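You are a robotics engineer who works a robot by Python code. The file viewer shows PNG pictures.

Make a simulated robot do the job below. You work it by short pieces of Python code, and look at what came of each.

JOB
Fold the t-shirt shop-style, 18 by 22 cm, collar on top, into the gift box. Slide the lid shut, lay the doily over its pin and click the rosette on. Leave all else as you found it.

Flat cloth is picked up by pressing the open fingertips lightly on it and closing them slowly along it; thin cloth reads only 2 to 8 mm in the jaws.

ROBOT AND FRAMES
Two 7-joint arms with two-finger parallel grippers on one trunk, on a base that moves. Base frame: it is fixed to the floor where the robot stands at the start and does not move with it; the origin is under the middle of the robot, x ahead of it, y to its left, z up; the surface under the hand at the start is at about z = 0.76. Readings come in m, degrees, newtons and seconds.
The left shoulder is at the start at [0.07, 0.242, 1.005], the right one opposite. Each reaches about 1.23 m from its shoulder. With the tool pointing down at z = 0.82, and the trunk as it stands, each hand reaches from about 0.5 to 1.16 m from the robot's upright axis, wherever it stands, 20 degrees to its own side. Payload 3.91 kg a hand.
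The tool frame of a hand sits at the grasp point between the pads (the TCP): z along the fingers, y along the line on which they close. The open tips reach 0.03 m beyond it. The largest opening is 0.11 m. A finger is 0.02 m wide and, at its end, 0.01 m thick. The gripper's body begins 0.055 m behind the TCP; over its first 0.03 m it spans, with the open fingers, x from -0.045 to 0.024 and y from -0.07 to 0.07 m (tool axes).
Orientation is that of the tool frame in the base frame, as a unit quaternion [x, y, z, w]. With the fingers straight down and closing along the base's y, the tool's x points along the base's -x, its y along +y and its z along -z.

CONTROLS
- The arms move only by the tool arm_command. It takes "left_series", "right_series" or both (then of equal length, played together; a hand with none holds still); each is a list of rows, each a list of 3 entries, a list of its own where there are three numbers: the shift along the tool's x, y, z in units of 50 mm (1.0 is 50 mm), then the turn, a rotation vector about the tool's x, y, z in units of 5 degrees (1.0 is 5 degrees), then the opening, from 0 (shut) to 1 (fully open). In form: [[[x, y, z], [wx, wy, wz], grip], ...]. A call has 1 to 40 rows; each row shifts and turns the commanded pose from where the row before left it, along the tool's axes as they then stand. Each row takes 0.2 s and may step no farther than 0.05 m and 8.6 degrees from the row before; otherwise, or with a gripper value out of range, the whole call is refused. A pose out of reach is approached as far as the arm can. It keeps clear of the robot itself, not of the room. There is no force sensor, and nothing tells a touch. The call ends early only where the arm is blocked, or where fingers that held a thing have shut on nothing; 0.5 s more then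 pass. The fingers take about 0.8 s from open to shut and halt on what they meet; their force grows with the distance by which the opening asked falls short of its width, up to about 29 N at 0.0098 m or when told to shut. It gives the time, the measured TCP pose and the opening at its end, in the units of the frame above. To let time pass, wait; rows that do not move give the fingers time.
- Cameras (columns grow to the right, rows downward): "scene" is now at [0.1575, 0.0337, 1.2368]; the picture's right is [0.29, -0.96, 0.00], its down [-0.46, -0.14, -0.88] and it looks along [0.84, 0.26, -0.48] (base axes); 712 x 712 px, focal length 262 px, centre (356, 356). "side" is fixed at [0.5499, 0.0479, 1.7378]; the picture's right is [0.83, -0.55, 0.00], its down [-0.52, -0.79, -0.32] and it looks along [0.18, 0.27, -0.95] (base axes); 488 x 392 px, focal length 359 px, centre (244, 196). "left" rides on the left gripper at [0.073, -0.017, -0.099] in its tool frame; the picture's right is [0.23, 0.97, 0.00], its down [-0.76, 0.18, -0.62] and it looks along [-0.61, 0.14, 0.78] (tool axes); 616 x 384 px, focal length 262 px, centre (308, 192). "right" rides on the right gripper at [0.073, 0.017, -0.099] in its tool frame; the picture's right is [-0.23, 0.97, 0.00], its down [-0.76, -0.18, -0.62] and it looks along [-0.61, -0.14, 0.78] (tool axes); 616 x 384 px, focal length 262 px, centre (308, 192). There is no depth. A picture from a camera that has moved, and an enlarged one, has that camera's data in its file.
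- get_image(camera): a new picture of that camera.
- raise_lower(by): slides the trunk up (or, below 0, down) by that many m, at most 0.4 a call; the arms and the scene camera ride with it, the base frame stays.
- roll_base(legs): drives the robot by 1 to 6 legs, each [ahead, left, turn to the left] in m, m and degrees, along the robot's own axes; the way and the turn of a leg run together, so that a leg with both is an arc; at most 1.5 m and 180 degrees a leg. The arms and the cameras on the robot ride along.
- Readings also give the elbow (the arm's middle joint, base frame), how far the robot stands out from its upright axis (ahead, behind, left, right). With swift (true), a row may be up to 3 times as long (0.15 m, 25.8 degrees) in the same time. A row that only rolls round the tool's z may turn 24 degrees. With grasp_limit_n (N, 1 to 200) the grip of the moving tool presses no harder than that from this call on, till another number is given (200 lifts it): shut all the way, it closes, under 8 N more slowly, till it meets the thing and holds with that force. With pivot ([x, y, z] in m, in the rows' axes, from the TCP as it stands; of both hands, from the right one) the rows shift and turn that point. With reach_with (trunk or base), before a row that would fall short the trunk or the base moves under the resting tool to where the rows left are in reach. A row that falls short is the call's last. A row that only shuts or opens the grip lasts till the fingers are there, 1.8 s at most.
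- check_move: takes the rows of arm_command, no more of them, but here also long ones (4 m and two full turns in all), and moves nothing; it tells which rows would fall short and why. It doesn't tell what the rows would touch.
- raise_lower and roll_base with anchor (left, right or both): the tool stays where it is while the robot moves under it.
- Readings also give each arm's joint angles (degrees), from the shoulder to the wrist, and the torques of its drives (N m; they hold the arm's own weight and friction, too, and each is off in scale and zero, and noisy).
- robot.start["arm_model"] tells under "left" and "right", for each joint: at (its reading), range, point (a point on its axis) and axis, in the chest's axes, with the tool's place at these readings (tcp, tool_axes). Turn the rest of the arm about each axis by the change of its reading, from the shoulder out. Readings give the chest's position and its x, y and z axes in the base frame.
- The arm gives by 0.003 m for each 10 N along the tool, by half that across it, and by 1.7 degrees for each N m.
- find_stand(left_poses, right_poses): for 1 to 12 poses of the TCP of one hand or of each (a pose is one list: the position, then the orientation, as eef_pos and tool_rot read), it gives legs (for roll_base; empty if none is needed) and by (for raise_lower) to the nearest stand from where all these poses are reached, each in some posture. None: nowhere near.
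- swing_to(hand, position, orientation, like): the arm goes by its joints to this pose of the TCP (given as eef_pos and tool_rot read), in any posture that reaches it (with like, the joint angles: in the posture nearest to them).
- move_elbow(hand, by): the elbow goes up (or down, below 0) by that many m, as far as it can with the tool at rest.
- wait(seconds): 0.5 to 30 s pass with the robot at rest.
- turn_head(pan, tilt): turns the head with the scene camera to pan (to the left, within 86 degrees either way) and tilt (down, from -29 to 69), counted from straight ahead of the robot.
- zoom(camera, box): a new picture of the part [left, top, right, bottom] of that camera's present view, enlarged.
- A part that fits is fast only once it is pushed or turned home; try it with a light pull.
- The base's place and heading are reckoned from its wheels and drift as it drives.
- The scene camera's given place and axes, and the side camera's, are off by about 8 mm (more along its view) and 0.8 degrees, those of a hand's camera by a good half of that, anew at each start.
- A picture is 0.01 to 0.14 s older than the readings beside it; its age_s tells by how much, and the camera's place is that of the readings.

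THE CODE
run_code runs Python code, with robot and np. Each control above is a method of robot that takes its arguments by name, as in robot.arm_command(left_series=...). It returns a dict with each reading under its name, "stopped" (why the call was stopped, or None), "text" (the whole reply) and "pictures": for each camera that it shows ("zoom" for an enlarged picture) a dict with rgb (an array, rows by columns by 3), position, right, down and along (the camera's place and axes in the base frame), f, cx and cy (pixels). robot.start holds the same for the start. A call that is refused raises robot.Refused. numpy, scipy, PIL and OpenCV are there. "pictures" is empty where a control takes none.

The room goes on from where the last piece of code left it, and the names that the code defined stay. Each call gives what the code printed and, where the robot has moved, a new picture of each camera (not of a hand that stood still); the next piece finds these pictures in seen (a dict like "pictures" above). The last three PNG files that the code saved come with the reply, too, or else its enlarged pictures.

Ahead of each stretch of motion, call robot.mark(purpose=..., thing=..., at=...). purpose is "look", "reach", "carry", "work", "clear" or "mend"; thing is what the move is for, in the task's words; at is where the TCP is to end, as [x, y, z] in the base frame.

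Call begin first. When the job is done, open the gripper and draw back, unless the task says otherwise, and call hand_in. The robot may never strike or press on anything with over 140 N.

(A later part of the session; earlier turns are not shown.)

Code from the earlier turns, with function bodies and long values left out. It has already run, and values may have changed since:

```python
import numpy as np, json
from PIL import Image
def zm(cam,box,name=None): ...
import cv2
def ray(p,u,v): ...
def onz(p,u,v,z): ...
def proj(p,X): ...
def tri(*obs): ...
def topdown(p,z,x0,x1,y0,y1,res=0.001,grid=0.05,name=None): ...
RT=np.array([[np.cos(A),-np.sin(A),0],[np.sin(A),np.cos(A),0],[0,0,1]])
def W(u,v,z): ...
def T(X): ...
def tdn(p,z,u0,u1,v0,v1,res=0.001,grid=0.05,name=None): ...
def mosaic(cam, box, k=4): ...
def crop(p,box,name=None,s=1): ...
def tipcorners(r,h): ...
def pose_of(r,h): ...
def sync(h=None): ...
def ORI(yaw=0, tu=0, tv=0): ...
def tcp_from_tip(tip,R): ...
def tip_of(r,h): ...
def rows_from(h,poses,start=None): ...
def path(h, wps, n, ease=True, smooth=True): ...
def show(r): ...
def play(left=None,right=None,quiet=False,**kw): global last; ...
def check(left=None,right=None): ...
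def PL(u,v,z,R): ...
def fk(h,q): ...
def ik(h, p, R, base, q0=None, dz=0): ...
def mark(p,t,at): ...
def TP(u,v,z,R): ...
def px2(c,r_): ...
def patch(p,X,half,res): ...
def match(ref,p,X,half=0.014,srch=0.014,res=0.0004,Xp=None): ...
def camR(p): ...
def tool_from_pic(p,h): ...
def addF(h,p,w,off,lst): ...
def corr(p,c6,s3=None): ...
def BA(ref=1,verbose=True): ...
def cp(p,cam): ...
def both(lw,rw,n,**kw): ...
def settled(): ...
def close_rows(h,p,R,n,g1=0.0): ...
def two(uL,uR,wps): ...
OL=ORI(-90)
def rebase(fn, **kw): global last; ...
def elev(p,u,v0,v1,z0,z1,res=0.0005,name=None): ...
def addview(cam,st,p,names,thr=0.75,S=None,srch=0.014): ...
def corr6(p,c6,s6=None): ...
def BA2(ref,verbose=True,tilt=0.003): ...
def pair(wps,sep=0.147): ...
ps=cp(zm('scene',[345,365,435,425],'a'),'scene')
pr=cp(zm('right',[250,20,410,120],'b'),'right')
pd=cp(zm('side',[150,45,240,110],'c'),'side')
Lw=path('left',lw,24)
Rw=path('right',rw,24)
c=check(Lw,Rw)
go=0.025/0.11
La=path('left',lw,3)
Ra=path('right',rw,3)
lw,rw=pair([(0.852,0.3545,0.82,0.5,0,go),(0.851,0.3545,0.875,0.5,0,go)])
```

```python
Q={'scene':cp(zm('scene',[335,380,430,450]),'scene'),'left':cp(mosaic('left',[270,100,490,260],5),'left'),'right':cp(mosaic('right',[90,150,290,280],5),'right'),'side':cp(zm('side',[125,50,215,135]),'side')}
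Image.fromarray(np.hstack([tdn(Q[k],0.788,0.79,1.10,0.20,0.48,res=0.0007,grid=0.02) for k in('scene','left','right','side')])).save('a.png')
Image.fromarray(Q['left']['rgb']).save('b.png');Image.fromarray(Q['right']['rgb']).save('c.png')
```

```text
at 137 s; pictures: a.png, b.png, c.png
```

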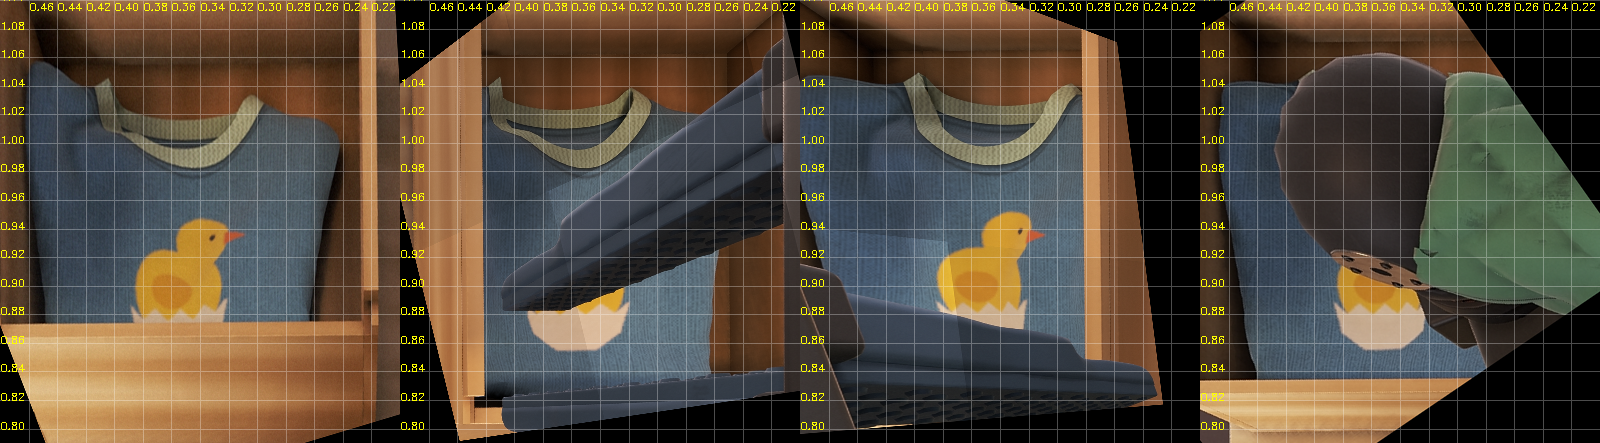

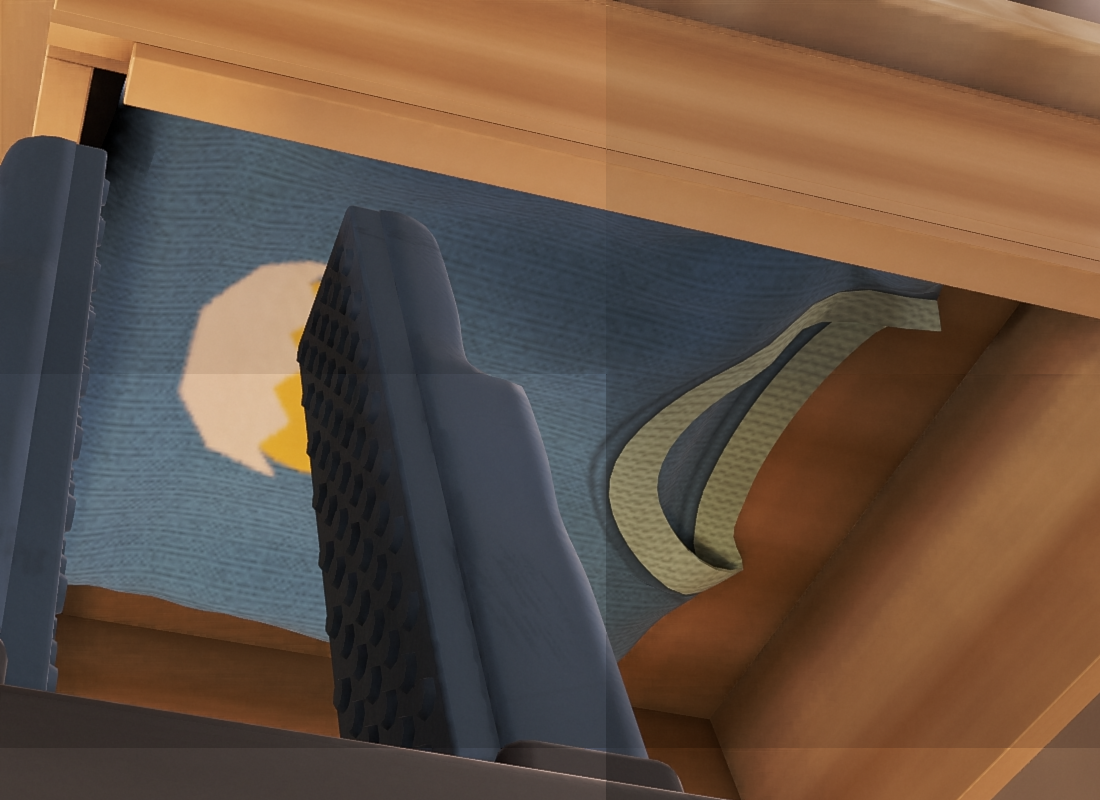

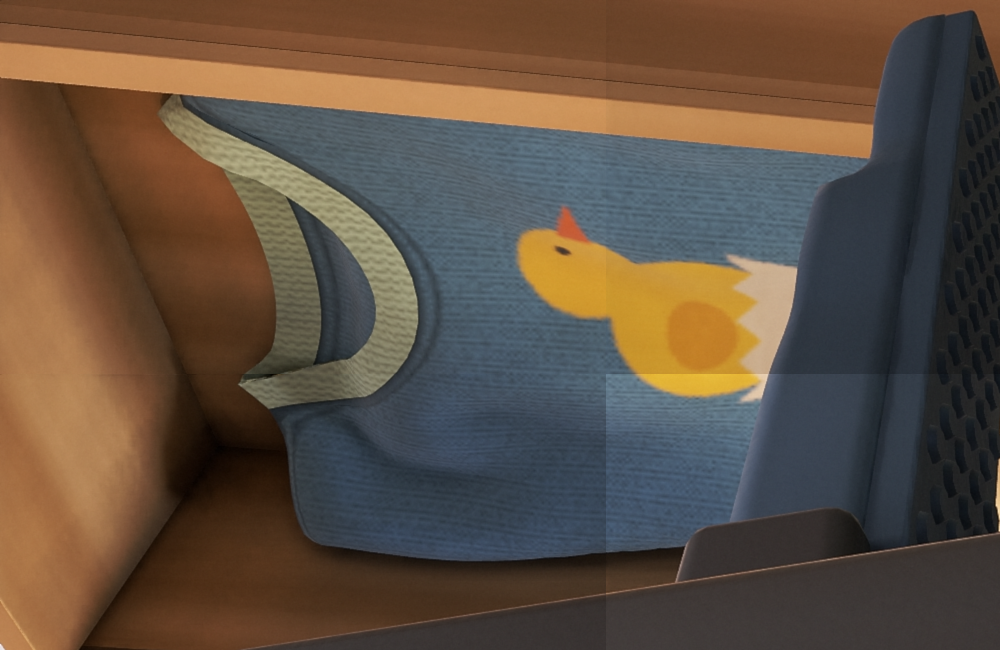

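```python
def rect(p,z,u0,u1,v0,v1,res):
    g_=tdn(p,z,u0,u1,v0,v1,res,grid=0).astype(np.float32).sum(2);g_=np.log(g_+20)
    return cv2.GaussianBlur(g_,(0,0),0.8)-cv2.GaussianBlur(g_,(0,0),3)
def sweep(ps,box,zs,res=0.0004,win=10):
    sc=[]
    for z in zs:
        I=[rect(p,z,*box,res) for p in ps];N=[np.sqrt(cv2.GaussianBlur(a*a,(0,0),win))+1e-4 for a in I];s=0;n=0
        for i in range(len(I)):
            for j in range(i): s=s+np.clip(cv2.GaussianBlur(I[i]*I[j],(0,0),win)/(N[i]*N[j]),0,1)**2;n+=1
        sc.append(s)
    sc=np.array(sc);return np.array(zs)[sc.argmax(0)],np.sqrt(sc.max(0))
def ptab(Z,Cf,box,res,step=0.01,thr=0.45):
    u0,u1,v0,v1=box;vs=np.arange(v1-step,v0,-step)
    print('      '+' '.join(f'{v*1000:3.0f}' for v in vs))
    for u in np.arange(u1-step,u0,-step):
        print(f'{u:.3f} '+' '.join((f'{(Z[int((u1-u)/res),int((v1-v)/res)]-0.765)*1000:3.0f}' if Cf[int((u1-u)/res),int((v1-v)/res)]>thr else '  .') for v in vs))
box=(0.83,1.07,0.22,0.47)
Z,Cf=sweep([Q['scene'],Q['left'],Q['right'],Q['side']],box,np.arange(0.762,0.815,0.0005))
ptab(Z,Cf,box,0.0004,thr=0.55)
```

```text
460 450 440 430 420 410 400 390 380 370 360 350 340 330 320 310 300 290 280 270 260 250 240 230
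1.060   .   .   .   .  -2  15   .   .   .   .   .   .   .   .   .   .   .   .   .   .   .   .   .   .
1.050   .   .   .  25  16  16  13   3  -3   .   .   .   3   .   9   9   .   .   .   .   .  25   .   .
1.040   1   .  40  25  23   .   .   3   3   3   3   3   2   7   .  15   .   .   .   .   .   .   .  37
1.030   .  43  40  28   .  13   .  13   3   8   2   2   7  11   .  16  16   .   .   .   .   .   .  37
1.020  37  43   .   .   .  13   .   .   .   .   7   7   .  11  17  16  16   .   .   .   .   .   .  37
1.010  38  44   .   .   .   .   .   .   .   .   .   .   .  11  15  18  17   .   .   .   .   .   .  37
1.000  44  44   .   .   .   .   .  24   .   .  20  20  18  16  18  18  17   .   .   .   .  37   .  37
0.990  44  44  41  37   .   .   .   .  24  23  22  20  18  18  18   .   .   .   .   .   .   .   .   .
0.980  44  43   .  37   .   .   .   .   .   .  22  20  18  19  15   .   .   .   .   .   .   .   .  37
0.970  43  43   .   .   .   .   .   .   .   .   .   .   .  15   .   .   .   .   .   .   .   .   .  37
0.960  42  42  39   .   .   .   .   .   .   .   .   .  15  15   .   .   .   .   .   .   .   .   .  37
0.950  41  41  39  38   .   .   .  17  18   .   .  16  15  15  -0  -0  23  23   .   .   .   .   .  37
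0.940  36  40  -2  38   .   .   .   .   .   .   .  18  15  15   .   .  23  23   .   .   .   .   .   .
0.930   7  39  38   9  17  24   .   .   .   .  18  18   .   .  12  23  23   .   .   .   .   .   .   .
0.920   8  37   8  38  24  23   .   .  24  23   .   .   .   .  23  23  22  43   .   .   .   .  48  39
0.910   9  29   .  39   .  23  22  24  23   .   .   .   .  23  23  22  22   .   .   .  23   .  15  38
0.900  10  29   .   .  25   .  21  21  21   .   .  17   .  23  23  22  21   .   .  28  34  27  48  37
0.890  10  28  28   .   .   .  21  18  17  16  16  16  19  23  23  22  21   .   .   .  34  27  14  37
0.880  12  12   .   .   .   .   .   .  16   .  16   .   .  24  23   .   .   .   .  27  34  27  48  36
0.870  13  14   .   .   .   .   .   .  16  16   .   .  21  22   .   .   .   .   .   .  34  27  48  35
0.860  14  14   .   .   .   .   .   .   .   .  25  25  21   .   .   .   .   .   .  26  34  27   2  35
0.850  14  13  13   .   .   .   .   .   .   .   .   .   .   .   .   .   .   .   .   .   .   .   1  34
0.840   .   .   .   .   .   .   .   .   .   .   .   8  10  13   .   .   .   .   .   .  43   .   .   .
0.830   .  27   .   4  38  42   5   5  41  42  42   6  11   .   .   .   .   .   .   .   .   .   .   .
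at 137 s; pictures: none, as the robot has not moved
```

```python
O180=ORI(180)
g3=0.04/0.11
Rw=path('right',[(TP(0.93,0.235,0.94,ORI(150)),ORI(150),g3),(TP(1.018,0.291,0.875,O180),O180,g3)],14)
c=check(None,Rw)
if 'every row is in reach' in c['text']:
    mark('mend','t-shirt',TP(1.025,0.291,0.775,O180));r=play(None,Rw)
    Q2={'right':cp(mosaic('right',[120,20,500,250],3),'right'),'scene':cp(zm('scene',[375,385,430,440]),'scene'),'left':cp(mosaic('left',[340,140,480,260],6),'left')}
    Image.fromarray(Q2['right']['rgb']).save('a.png')
    Image.fromarray(np.hstack([tdn(Q2[k],0.78,0.90,1.09,0.21,0.39,res=0.0004,grid=0.02) for k in Q2])).save('b.png')
```

```text
right_series max step 0.5159268251471708 6.718095005866623
every row is in reach
left tip(u,v,z) [0.8291 0.4797 0.9517] w 0.0251 err mm [-0.9 -0.3  1.7] deg 0.01 tq [24.85, -9.78, 16.66, -4.68, -0.11, 0.1, -0.07]
right tip(u,v,z) [1.0165 0.291  0.8764] w 0.0409 err mm [-1.4  0.2  1.4] deg 0.42 tq [65.09, -2.8, 22.25, 6.64, -0.05, 1.07, -0.33]
t 140.1 stopped None
at 140 s; pictures: scene, right, side, a.png, b.png
```

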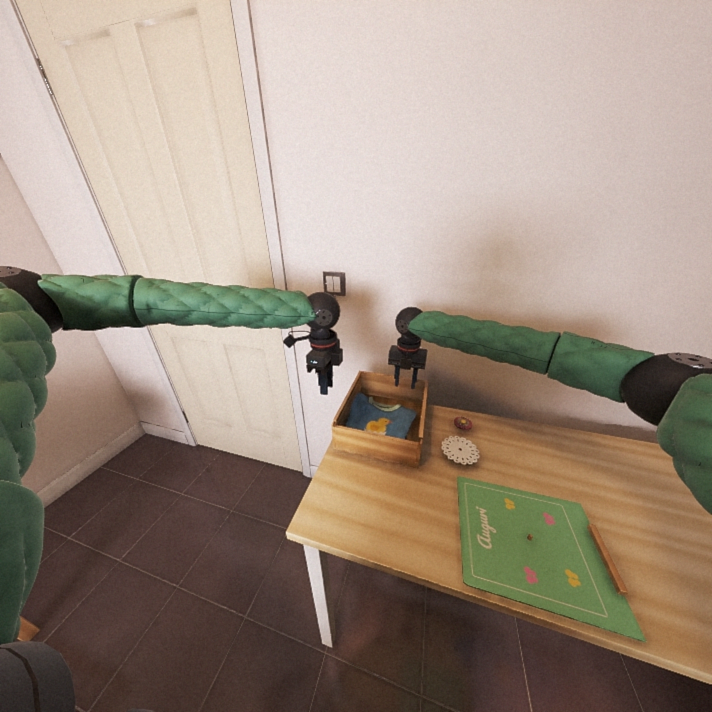

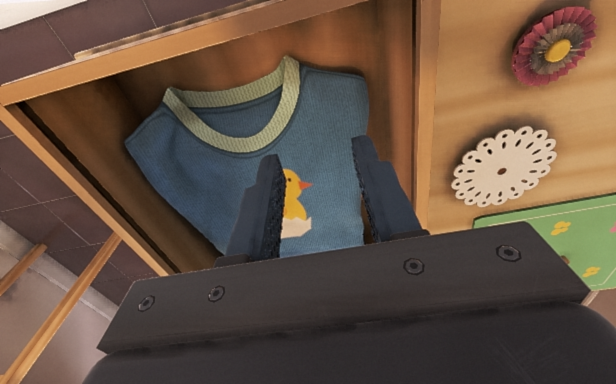

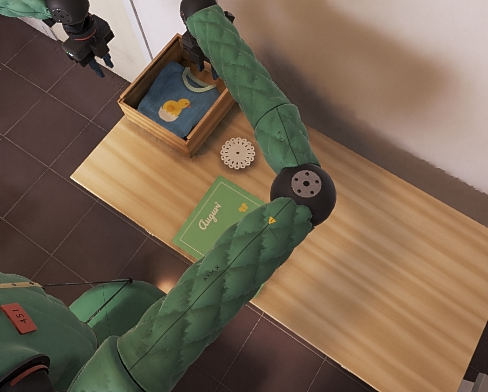

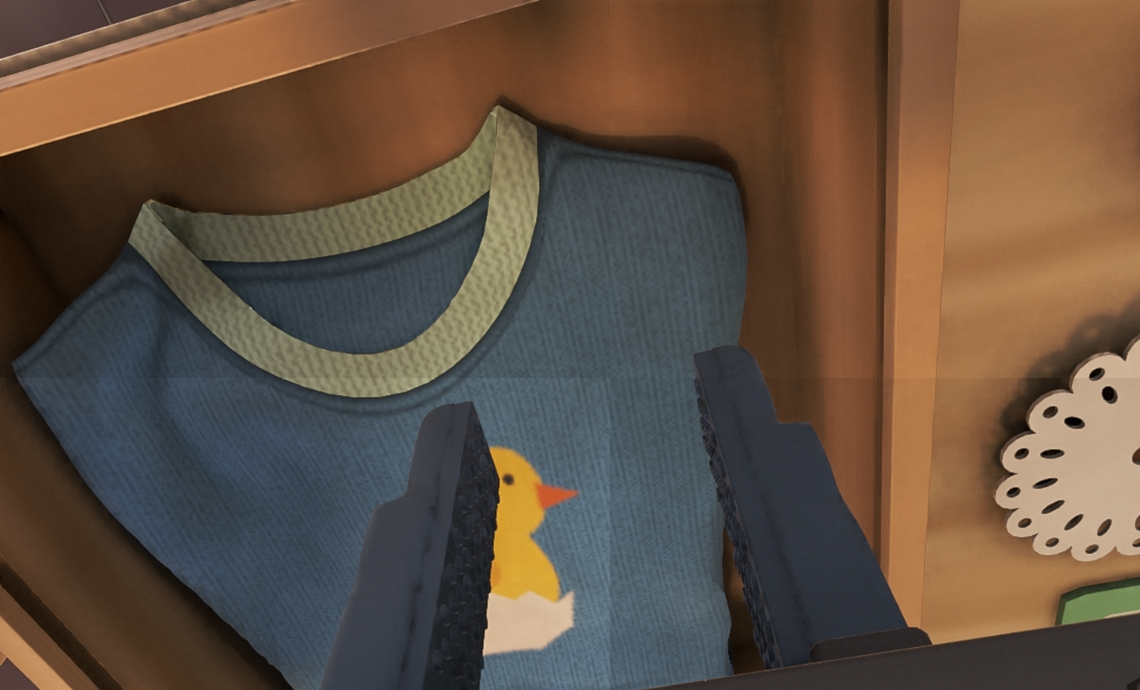

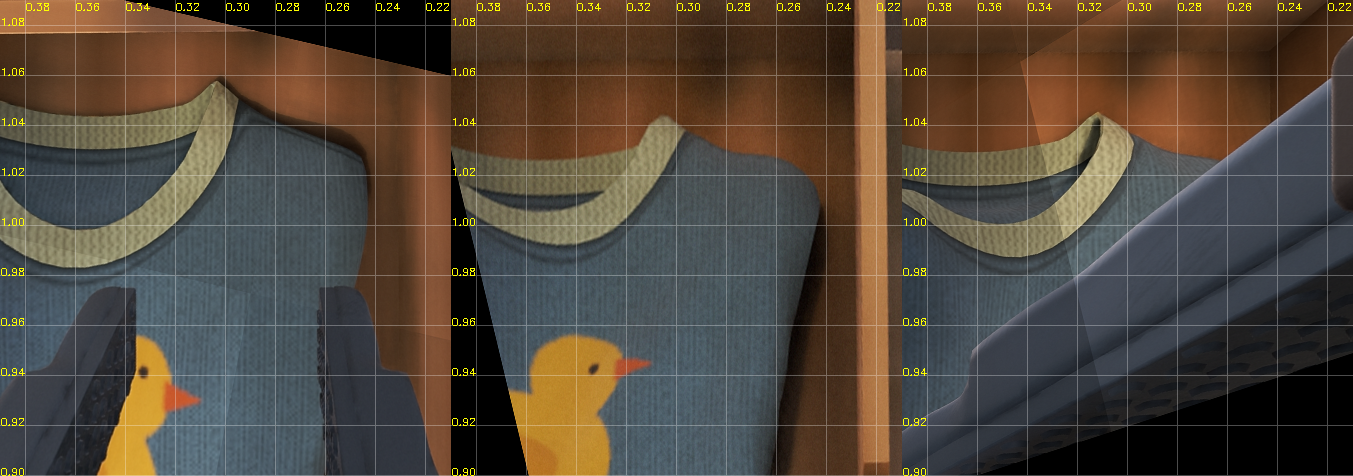

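```python
Q2['side']=cp(zm('side',[135,55,225,140],'a'),'side')
box=(0.92,1.07,0.22,0.38)
Z,Cf=sweep([Q2['right'],Q2['scene'],Q2['side'],Q2['left']],box,np.arange(0.762,0.805,0.0005),res=0.0004,win=12)
ptab(Z,Cf,box,0.0004,thr=0.45)
def pxat(p,u,v,z=0.78): return proj(p,W(u,v,z))
for n,a,b,c_ in[('neck tip',(1.058,0.3035),(1.044,0.306),(1.0445,0.312)),('collar/shoulder',(1.050,0.295),(1.037,0.296),(1.033,0.2975)),('beak',(0.930,0.3105),(0.945,0.310),None),('corner',(1.027,0.2445),(1.019,0.2475),None)]:
    o=[(Q2['right'],*pxat(Q2['right'],*a)),(Q2['scene'],*pxat(Q2['scene'],*b))]+([(Q2['left'],*pxat(Q2['left'],*c_))] if c_ else [])
    X,e=tri(*o);print(n,T(X),e)
tdn(Q2['side'],0.782,0.80,1.09,0.21,0.47,res=0.0004,grid=0.02,name='b');
```

```text
370 360 350 340 330 320 310 300 290 280 270 260 250 240 230
1.060   .   .   .   .   .   .   4   5   4   .   .   .   .   .   .
1.050   3   3   3   3   3   3   4   .   4   .   .   .   .   .  37
1.040   3   3   3   3   3   .  16   .   .   .   .   .   .   .  37
1.030   3   2   2   2  -1  -2  17  16  16   .   .   .   .   .  37
1.020   3   3   2  -1  -1  15  16  17  16   .   .   .   .  32  37
1.010  19   .  31   .  16  16  18  16  22  21  22  22   .   .  37
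1.000  19  20  19  18  16  18  18  22  23  23  24  24   .  16  37
0.990  23  22  20  18  16  18  16  22  23  23  25  25  17  17  37
0.980  23  22  20  18  19  15  21  22  23  27  11   .  18  18  36
0.970  20  28   .  14  13  15  21  22  25  27   .   .   .   .  36
0.960  -3   .   .   .   .  20  20  22  23  29   .   .   .   .  36
0.950   4   .  16  15  15   .  23  22  27  29   .   .   .   .  36
0.940   .   .  17  15  15  -1  23  22  27  28   .   .   .   .   .
0.930   .   .   .   .   .  22  23  22  22  28  28   .   .   .   .
0.920  14   .   .   .  21  22  22  22  27  13  28   2   .   .   .
neck tip [1.0547 0.3052 0.7702] 0.002567214205748306
collar/shoulder [1.0441 0.2943 0.7723] 0.006251376097624272
beak [0.9361 0.3091 0.7882] 0.0002022359702057589
corner [1.0254 0.2457 0.7752] 0.001930143594071281
at 140 s; pictures: a.png, b.png
```

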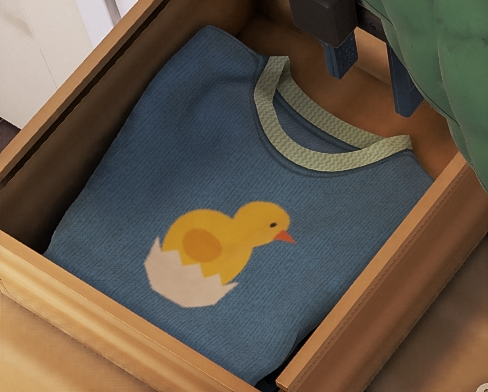

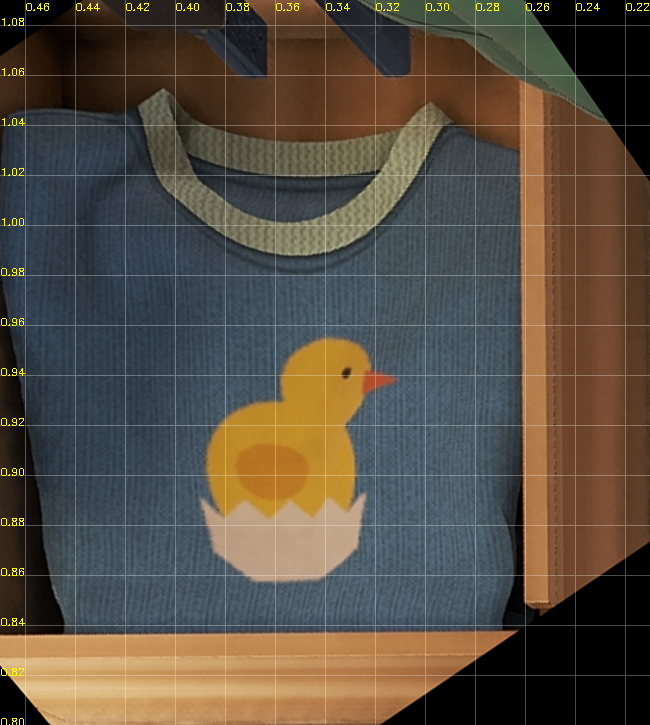

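```python
g4=0.031/0.11
mark('mend','t-shirt',TP(1.001,0.293,0.783,O180))
r=play(None,path('right',[(TP(1.004,0.293,0.83,O180),O180,g4),(TP(1.0015,0.293,0.7855,O180),O180,g4)],6))
r=play(None,path('right',[(TP(1.0015,0.293,0.7805,O180),O180,g4)],2))
zm('right',[180,60,460,235],'a');
```

```text
left tip(u,v,z) [0.8288 0.4795 0.9519] w 0.0251 err mm [-1.2 -0.5  1.9] deg 0.01 tq [25.05, -8.8, 16.56, -4.81, -0.1, 0.1, -0.14]
right tip(u,v,z) [0.9998 0.2934 0.7875] w 0.0315 err mm [-1.7  0.3  2. ] deg 0.34 tq [62.75, -2.07, 20.94, 5.62, -0.46, 0.88, -0.23]
t 141.8 stopped None
left tip(u,v,z) [0.8288 0.4795 0.9518] w 0.0251 err mm [-1.2 -0.5  1.8] deg 0.01 tq [24.77, -9.23, 16.79, -5.29, -0.09, 0.1, -0.08]
right tip(u,v,z) [1.     0.2929 0.7821] w 0.0315 err mm [-1.5 -0.2  1.6] deg 0.34 tq [63.0, -5.26, 20.98, 6.75, -0.13, 0.43, -0.5]
t 142.6 stopped None
at 143 s; pictures: scene, right, side, a.png
```

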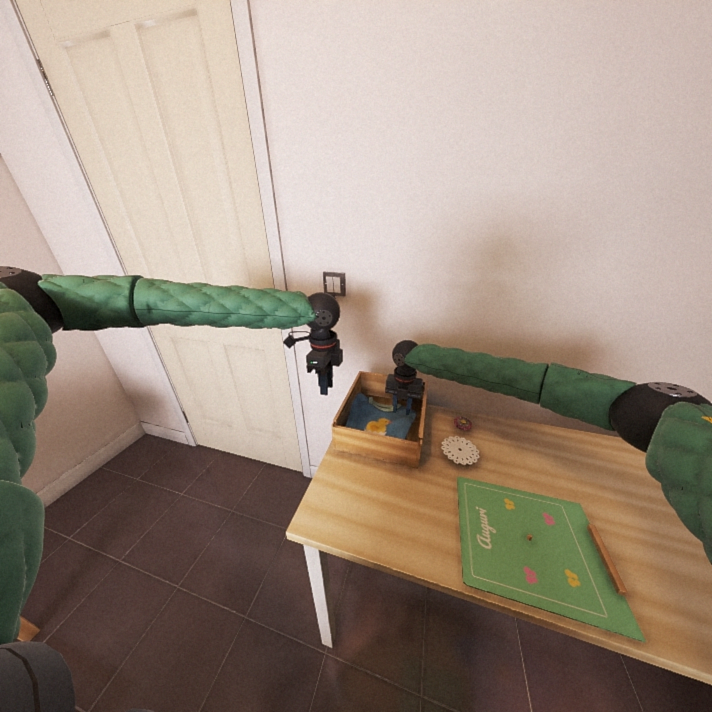

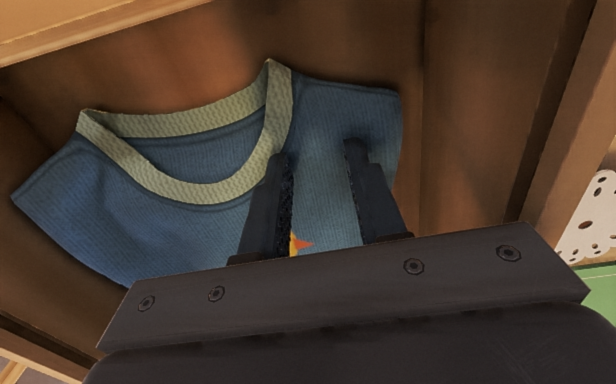

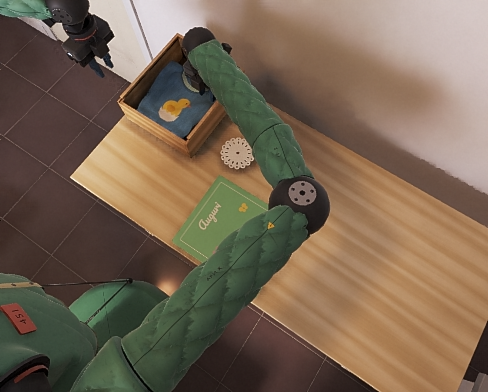

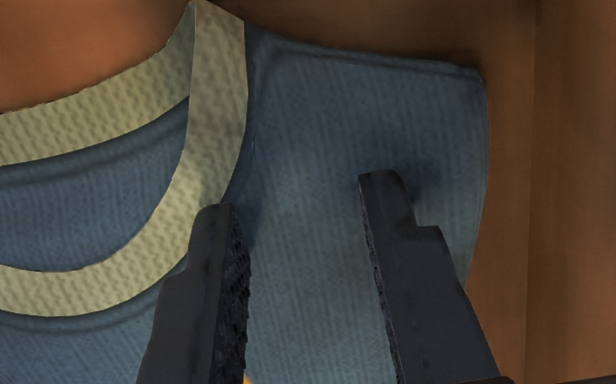

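```python
r=play(None,path('right',[(TP(1.0015,0.293,0.7775,O180),O180,g4)],1))
```

```text
left tip(u,v,z) [0.8289 0.4796 0.9518] w 0.0251 err mm [-1.1 -0.4  1.8] deg 0.01 tq [25.0, -9.96, 16.77, -5.21, -0.13, 0.1, -0.1]
right tip(u,v,z) [1.0003 0.2929 0.7788] w 0.0315 err mm [-1.2 -0.2  1.3] deg 0.34 tq [63.34, -2.61, 21.42, 6.77, -0.26, 0.84, -0.26]
t 143.2 stopped None
at 143 s; pictures: scene, right, side
```

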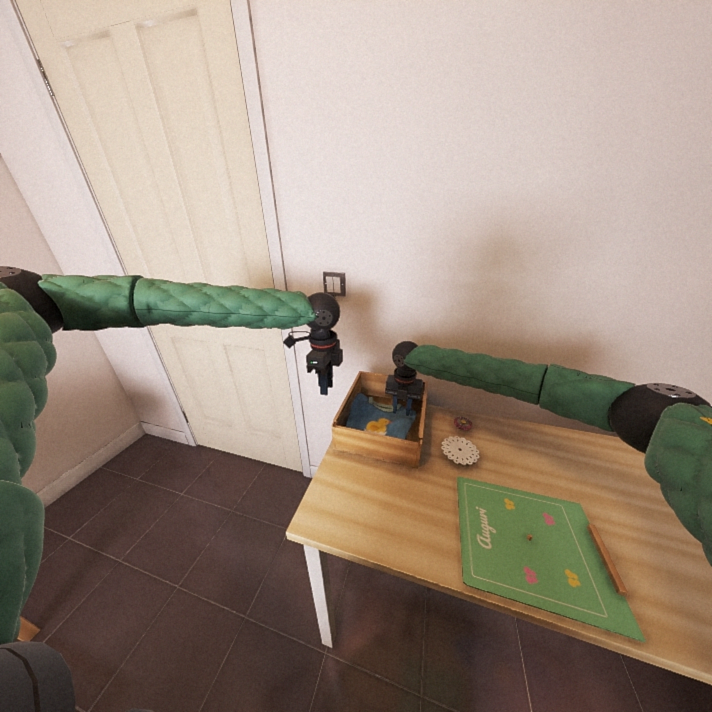

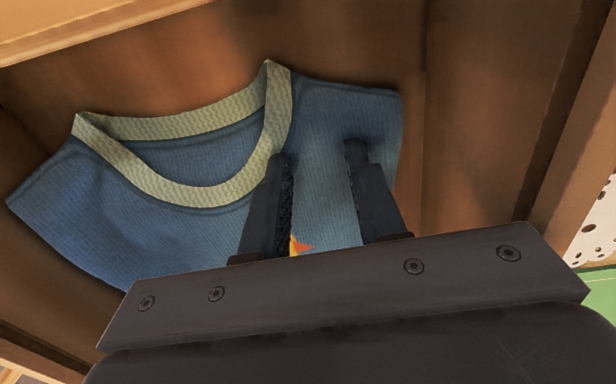

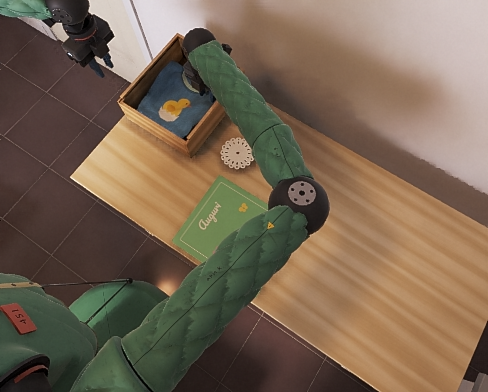

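```python
r=play(None,path('right',[(TP(1.0015,0.293,0.775,O180),O180,g4)],1))
```

```text
left tip(u,v,z) [0.8288 0.4795 0.9518] w 0.0251 err mm [-1.2 -0.5  1.8] deg 0.01 tq [24.45, -9.79, 17.03, -5.27, -0.14, 0.08, -0.08]
right tip(u,v,z) [0.9993 0.2931 0.7766] w 0.0315 err mm [-2.2 -0.   1.6] deg 0.34 tq [62.75, -4.65, 22.68, 6.97, 0.18, 0.63, -0.33]
t 143.7 stopped None
at 144 s; pictures: scene, side
```

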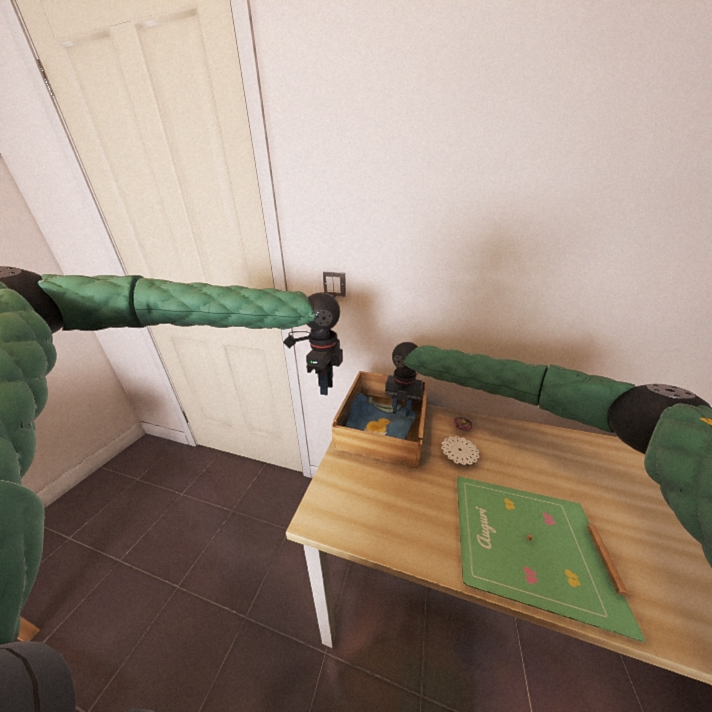

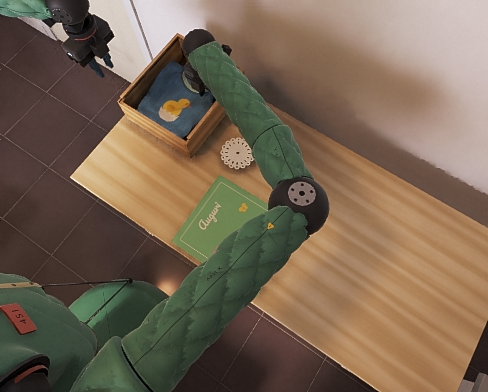

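```python
settled()
zm('scene',[380,370,435,425],'a');p=cp(zm('right',[180,60,460,235],'b'),'right')
pf=robot.get_image(camera='right')['pictures']['right'];q,R=tool_from_pic(pf,'right');pf=cp(pf,'right')
for uv in[(525,222),(133,282)]:
    o,d=ray(pf,*uv);o=R.inv().apply(o-q);d=R.inv().apply(d);print('rail corner in tool frame',o+d*(-0.055-o[2])/d[2])
```

```text
left tip [0.8283 0.4785 0.9517] err [-1.7 -1.5  1.7]
right tip [0.9997 0.2925 0.7767] err [-1.8 -0.7  1.7]
rail corner in tool frame [ 0.022   0.0545 -0.055 ]
rail corner in tool frame [ 0.0223 -0.0555 -0.055 ]
at 144 s; pictures: a.png, b.png
```

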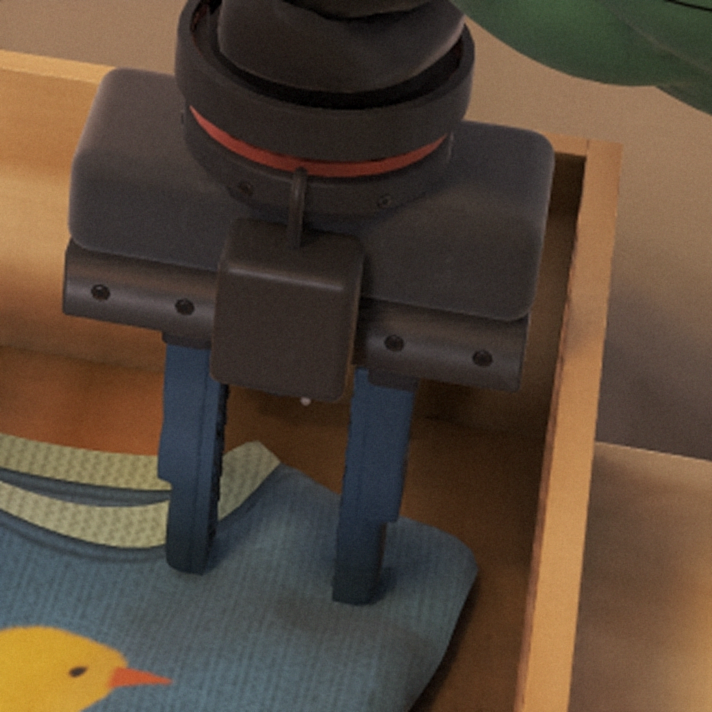

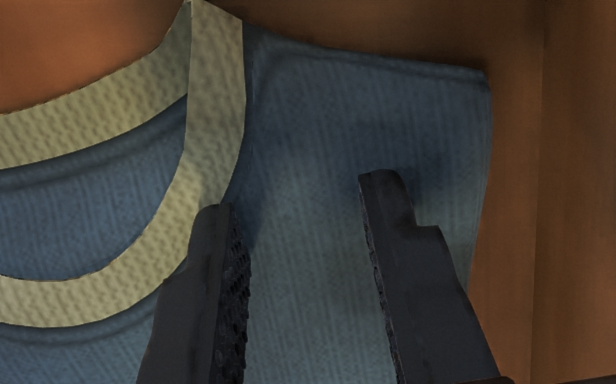

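```python
r=play(None,path('right',[(TP(1.0015,0.293,0.7705,O180),O180,g4)],2))
settled();zm('right',[180,60,460,235],'b');
```

```text
left tip(u,v,z) [0.8286 0.4795 0.9519] w 0.0251 err mm [-1.4 -0.5  1.9] deg 0.01 tq [24.61, -9.62, 16.45, -5.88, -0.08, 0.14, -0.13]
right tip(u,v,z) [0.9995 0.2932 0.7745] w 0.0315 err mm [-2.   0.1  4. ] deg 0.34 tq [58.27, -4.27, 15.43, 6.44, -0.42, 1.02, -0.31]
t 144.5 stopped None
left tip [0.8281 0.4785 0.9518] err [-1.9 -1.6  1.8]
right tip [1.     0.2926 0.7745] err [-1.5 -0.6  4. ]
at 144 s; pictures: scene, side, b.png
```

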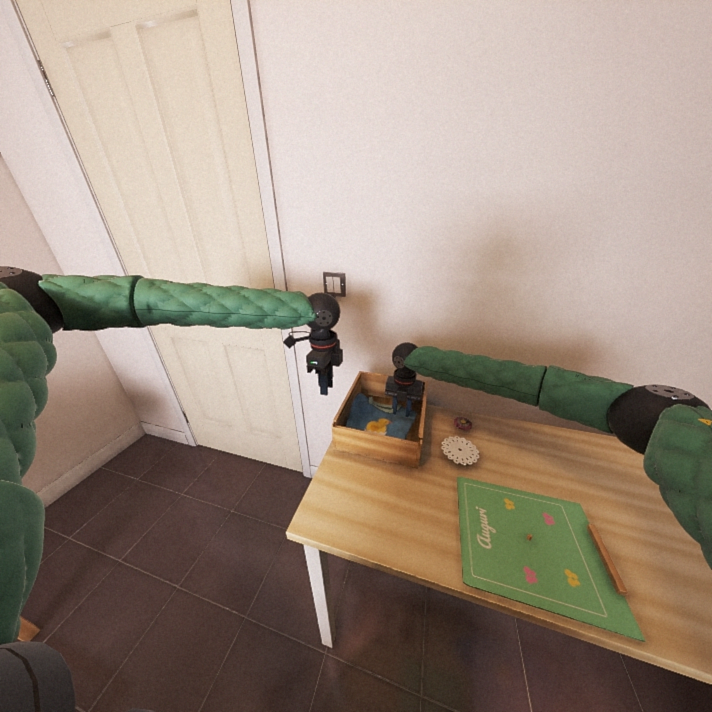

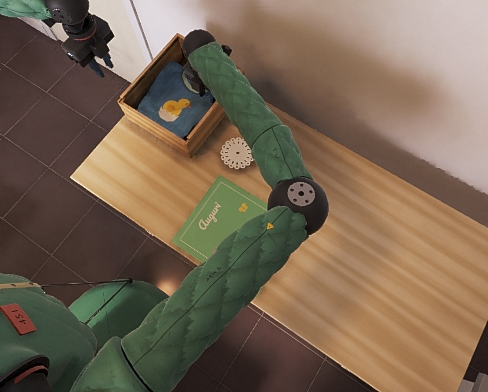

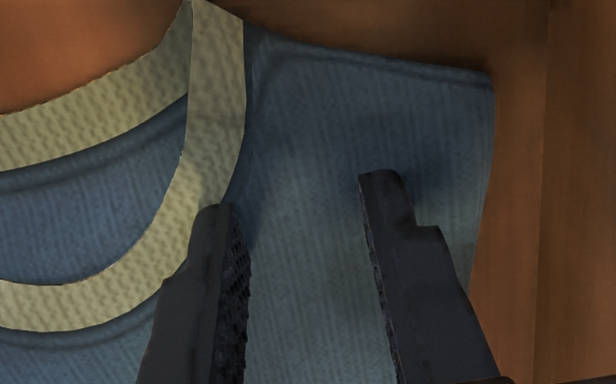

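```python
n=8
rows=[(TP(1.0015,0.293+0.011*min(1,(i+1)/6),0.7712,O180),O180,g4*(1-(i+1)/n)) for i in range(n)]
r=play(None,rows)
r=play(None,path('right',[(TP(0.999,0.308,0.792,O180),O180,0)],3))
zm('right',[160,40,480,240],'a');zm('scene',[350,375,435,440],'b');
```

```text
left tip(u,v,z) [0.8288 0.4795 0.9519] w 0.0251 err mm [-1.2 -0.5  1.9] deg 0.01 tq [25.03, -9.19, 16.55, -5.24, -0.09, 0.11, -0.12]
right tip(u,v,z) [1.0001 0.3033 0.7746] w 0.0046 err mm [-1.4 -0.6  3.4] deg 0.37 tq [57.34, -4.31, 19.56, 5.49, 0.24, 1.11, -0.19]
t 151.1 stopped None
left tip(u,v,z) [0.8286 0.4796 0.9522] w 0.0251 err mm [-1.4 -0.4  2.2] deg 0.01 tq [24.41, -9.76, 16.68, -5.79, -0.14, 0.13, -0.13]
right tip(u,v,z) [0.9971 0.3074 0.7935] w 0.0044 err mm [-1.9 -0.6  1.5] deg 0.47 tq [62.25, -4.21, 20.02, 5.73, -0.26, 0.88, -0.25]
t 152.0 stopped None
at 152 s; pictures: scene, right, side, a.png, b.png
```

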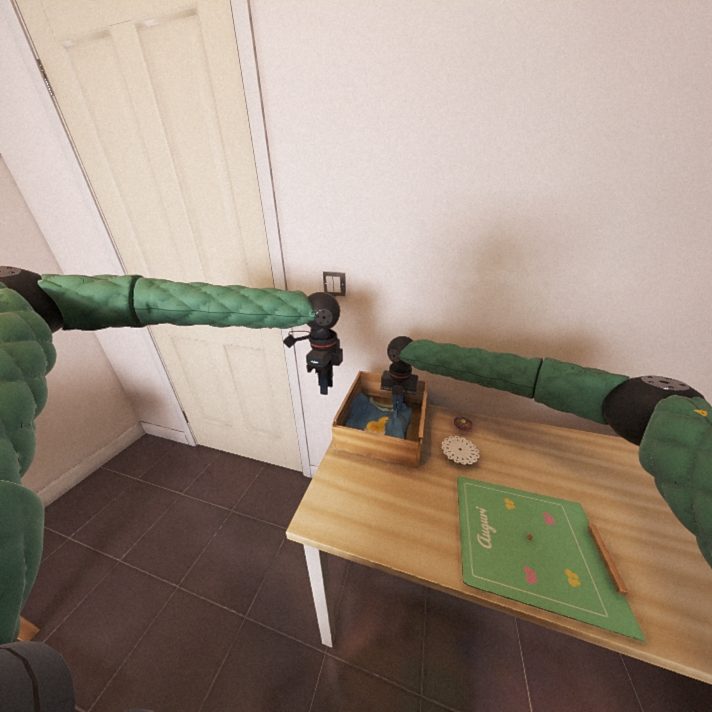

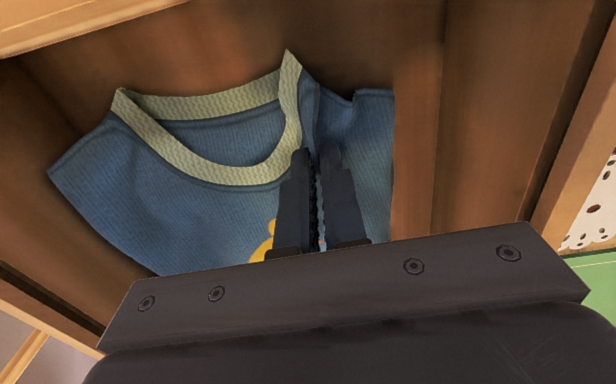

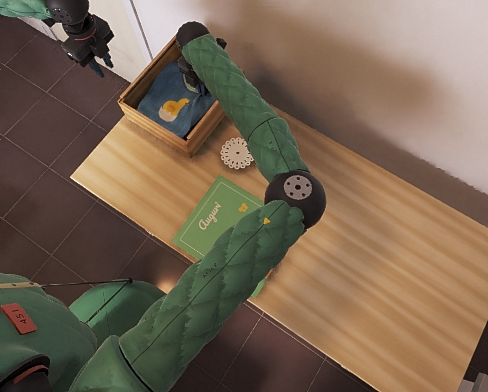

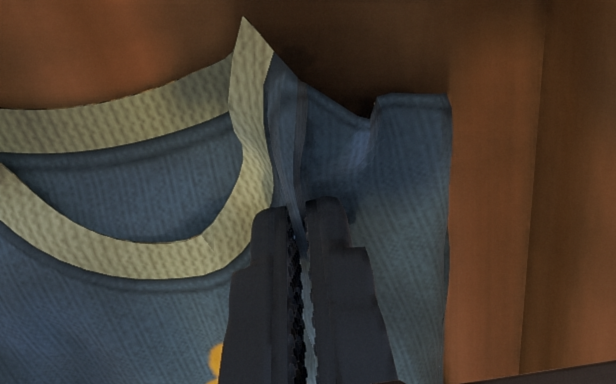

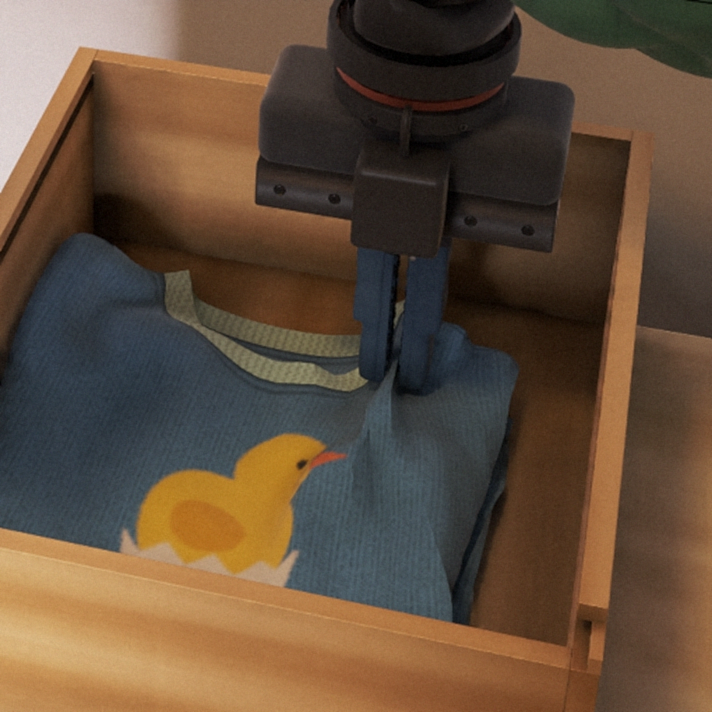

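```python
Q3={'right':cp(mosaic('right',[30,20,460,260],3),'right'),'scene':cp(zm('scene',[365,385,430,445]),'scene'),'side':cp(zm('side',[135,55,225,140]),'side'),'left':cp(mosaic('left',[340,140,480,260],6),'left')}
Image.fromarray(np.hstack([tdn(Q3[k],0.782,0.86,1.08,0.22,0.38,res=0.0004,grid=0.02) for k in Q3])).save('a.png')
zm('right',[290,60,410,135],'b');
```

```text
at 152 s; pictures: a.png, b.png
```

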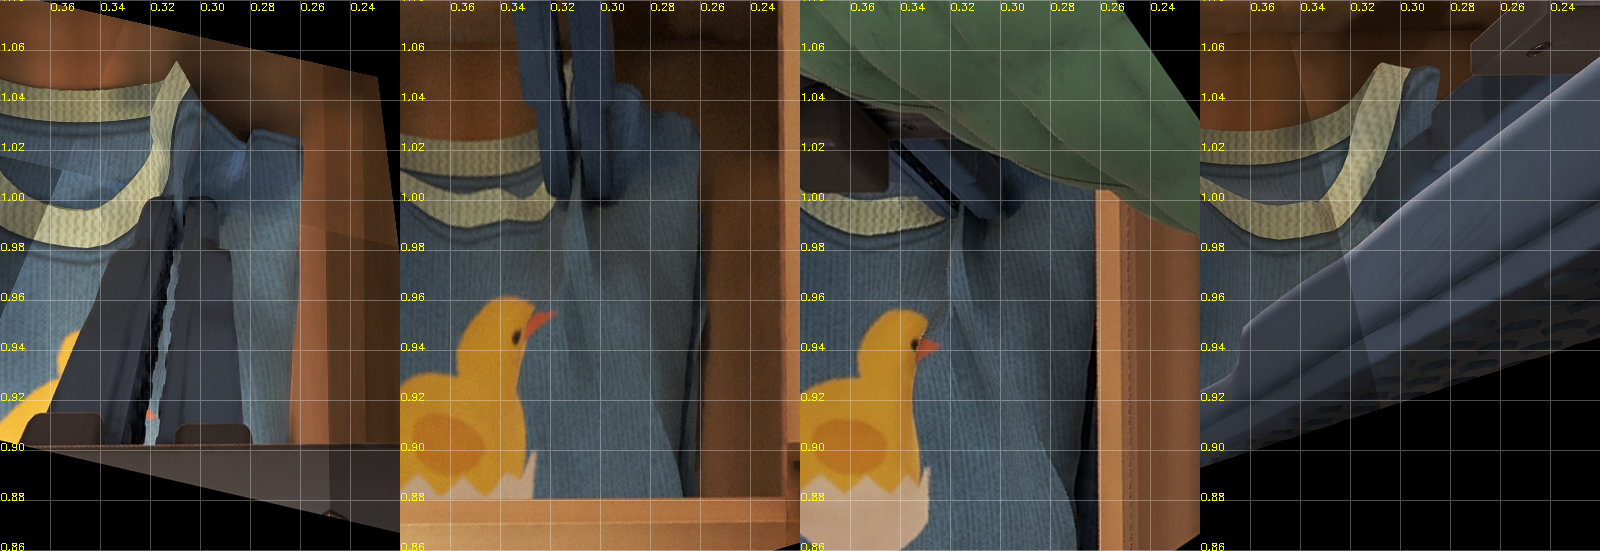

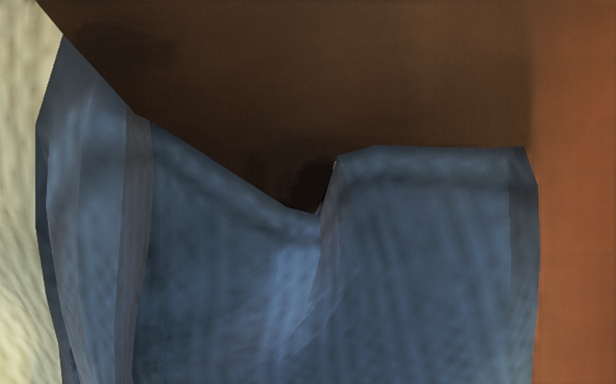

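```python
mark('mend','t-shirt',TP(0.989,0.345,0.774,O180))
r=play(None,path('right',[(TP(1.001,0.303,0.778,O180),O180,0),(TP(1.001,0.303,0.7708,O180),O180,0)],3),quiet=True)
r=play(None,path('right',[(TP(0.997,0.324,0.7703,O180),O180,0),(TP(0.990,0.345,0.7698,O180),O180,0)],8))
Q3={'right':cp(mosaic('right',[30,20,500,260],3),'right'),'scene':cp(zm('scene',[345,380,430,445],'b'),'scene'),'side':cp(zm('side',[135,55,225,140]),'side')}
Image.fromarray(np.hstack([tdn(Q3[k],0.778,0.86,1.08,0.22,0.42,res=0.0004,grid=0.02) for k in Q3])).save('a.png')
```

```text
left tip(u,v,z) [0.8288 0.4795 0.952 ] w 0.0251 err mm [-1.2 -0.5  2. ] deg 0.01 tq [24.62, -9.3, 16.79, -5.31, -0.14, 0.14, -0.1]
right tip(u,v,z) [0.9887 0.3436 0.7743] w 0.0044 err mm [-1.4 -1.2  4.5] deg 0.59 tq [55.77, -6.71, 17.74, 7.41, 0.4, 1.31, -0.39]
t 155.0 stopped None
at 155 s; pictures: scene, right, side, b.png, a.png
```

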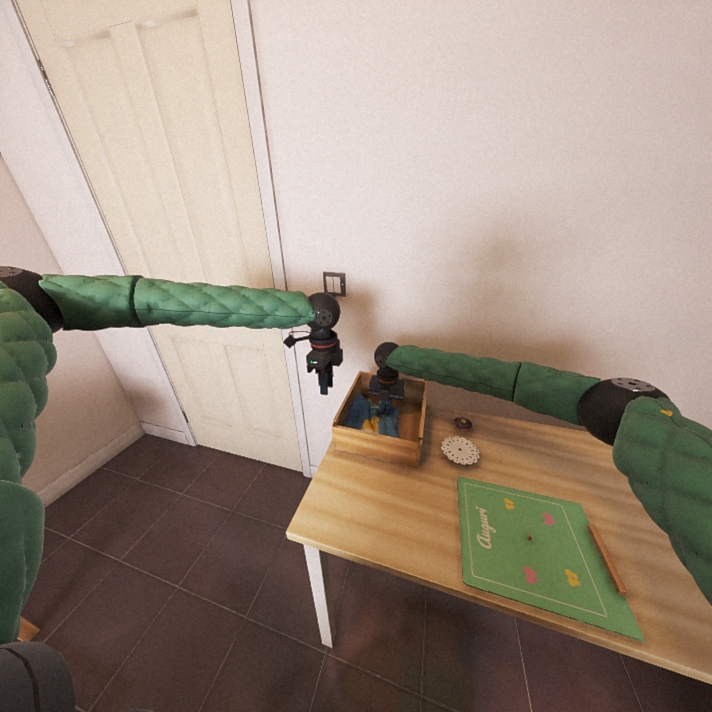

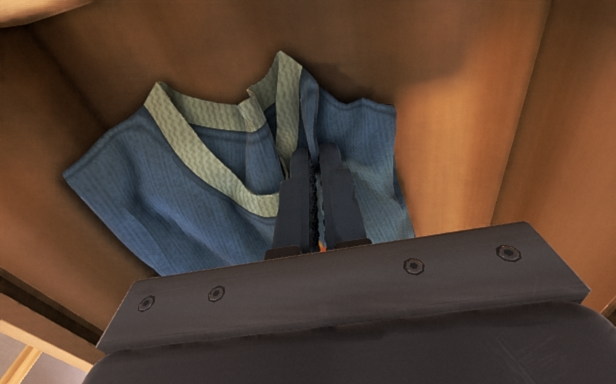

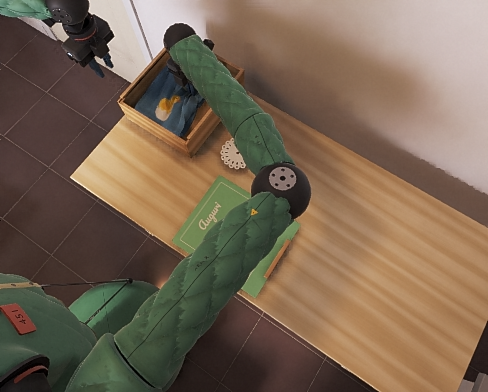

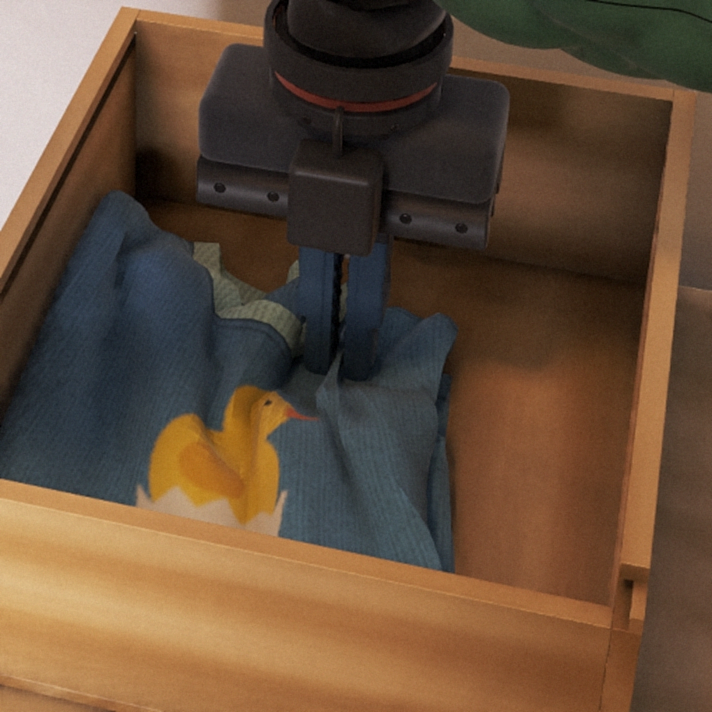

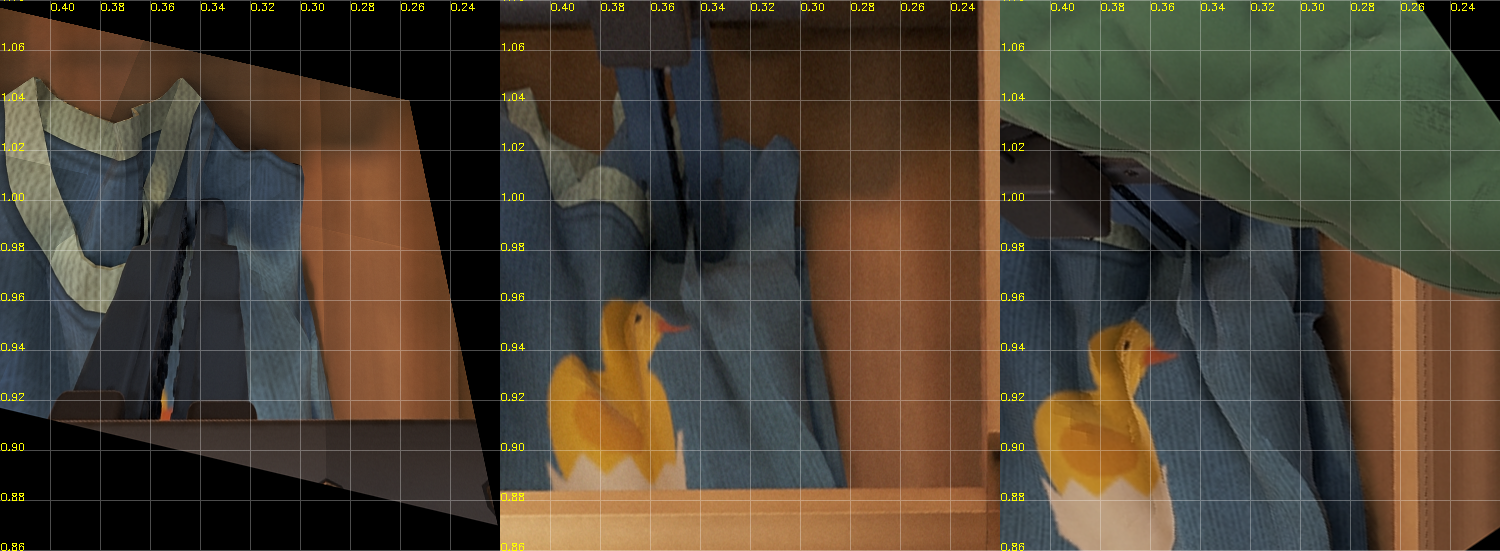

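```python
mark('mend','t-shirt',TP(1.001,0.302,0.788,O180))
r=play(None,path('right',[(TP(0.991,0.343,0.787,O180),O180,0),(TP(0.997,0.325,0.793,O180),O180,0),(TP(1.003,0.302,0.789,O180),O180,0)],10))
Q3={'right':cp(mosaic('right',[30,20,500,260],3),'right'),'scene':cp(zm('scene',[345,380,430,445],'b'),'scene'),'side':cp(zm('side',[135,55,225,140]),'side')}
Image.fromarray(np.hstack([tdn(Q3[k],0.782,0.86,1.08,0.22,0.42,res=0.0004,grid=0.02) for k in Q3])).save('a.png')
```

```text
left tip(u,v,z) [0.8289 0.4795 0.9518] w 0.0251 err mm [-1.1 -0.5  1.8] deg 0.01 tq [25.15, -8.96, 16.93, -4.99, -0.06, 0.06, -0.16]
right tip(u,v,z) [1.0013 0.3015 0.7902] w 0.0044 err mm [-1.7 -0.4  1.2] deg 0.48 tq [64.36, -3.73, 21.31, 8.38, 0.0, 0.78, -0.23]
t 157.3 stopped None
at 157 s; pictures: scene, right, side, b.png, a.png
```

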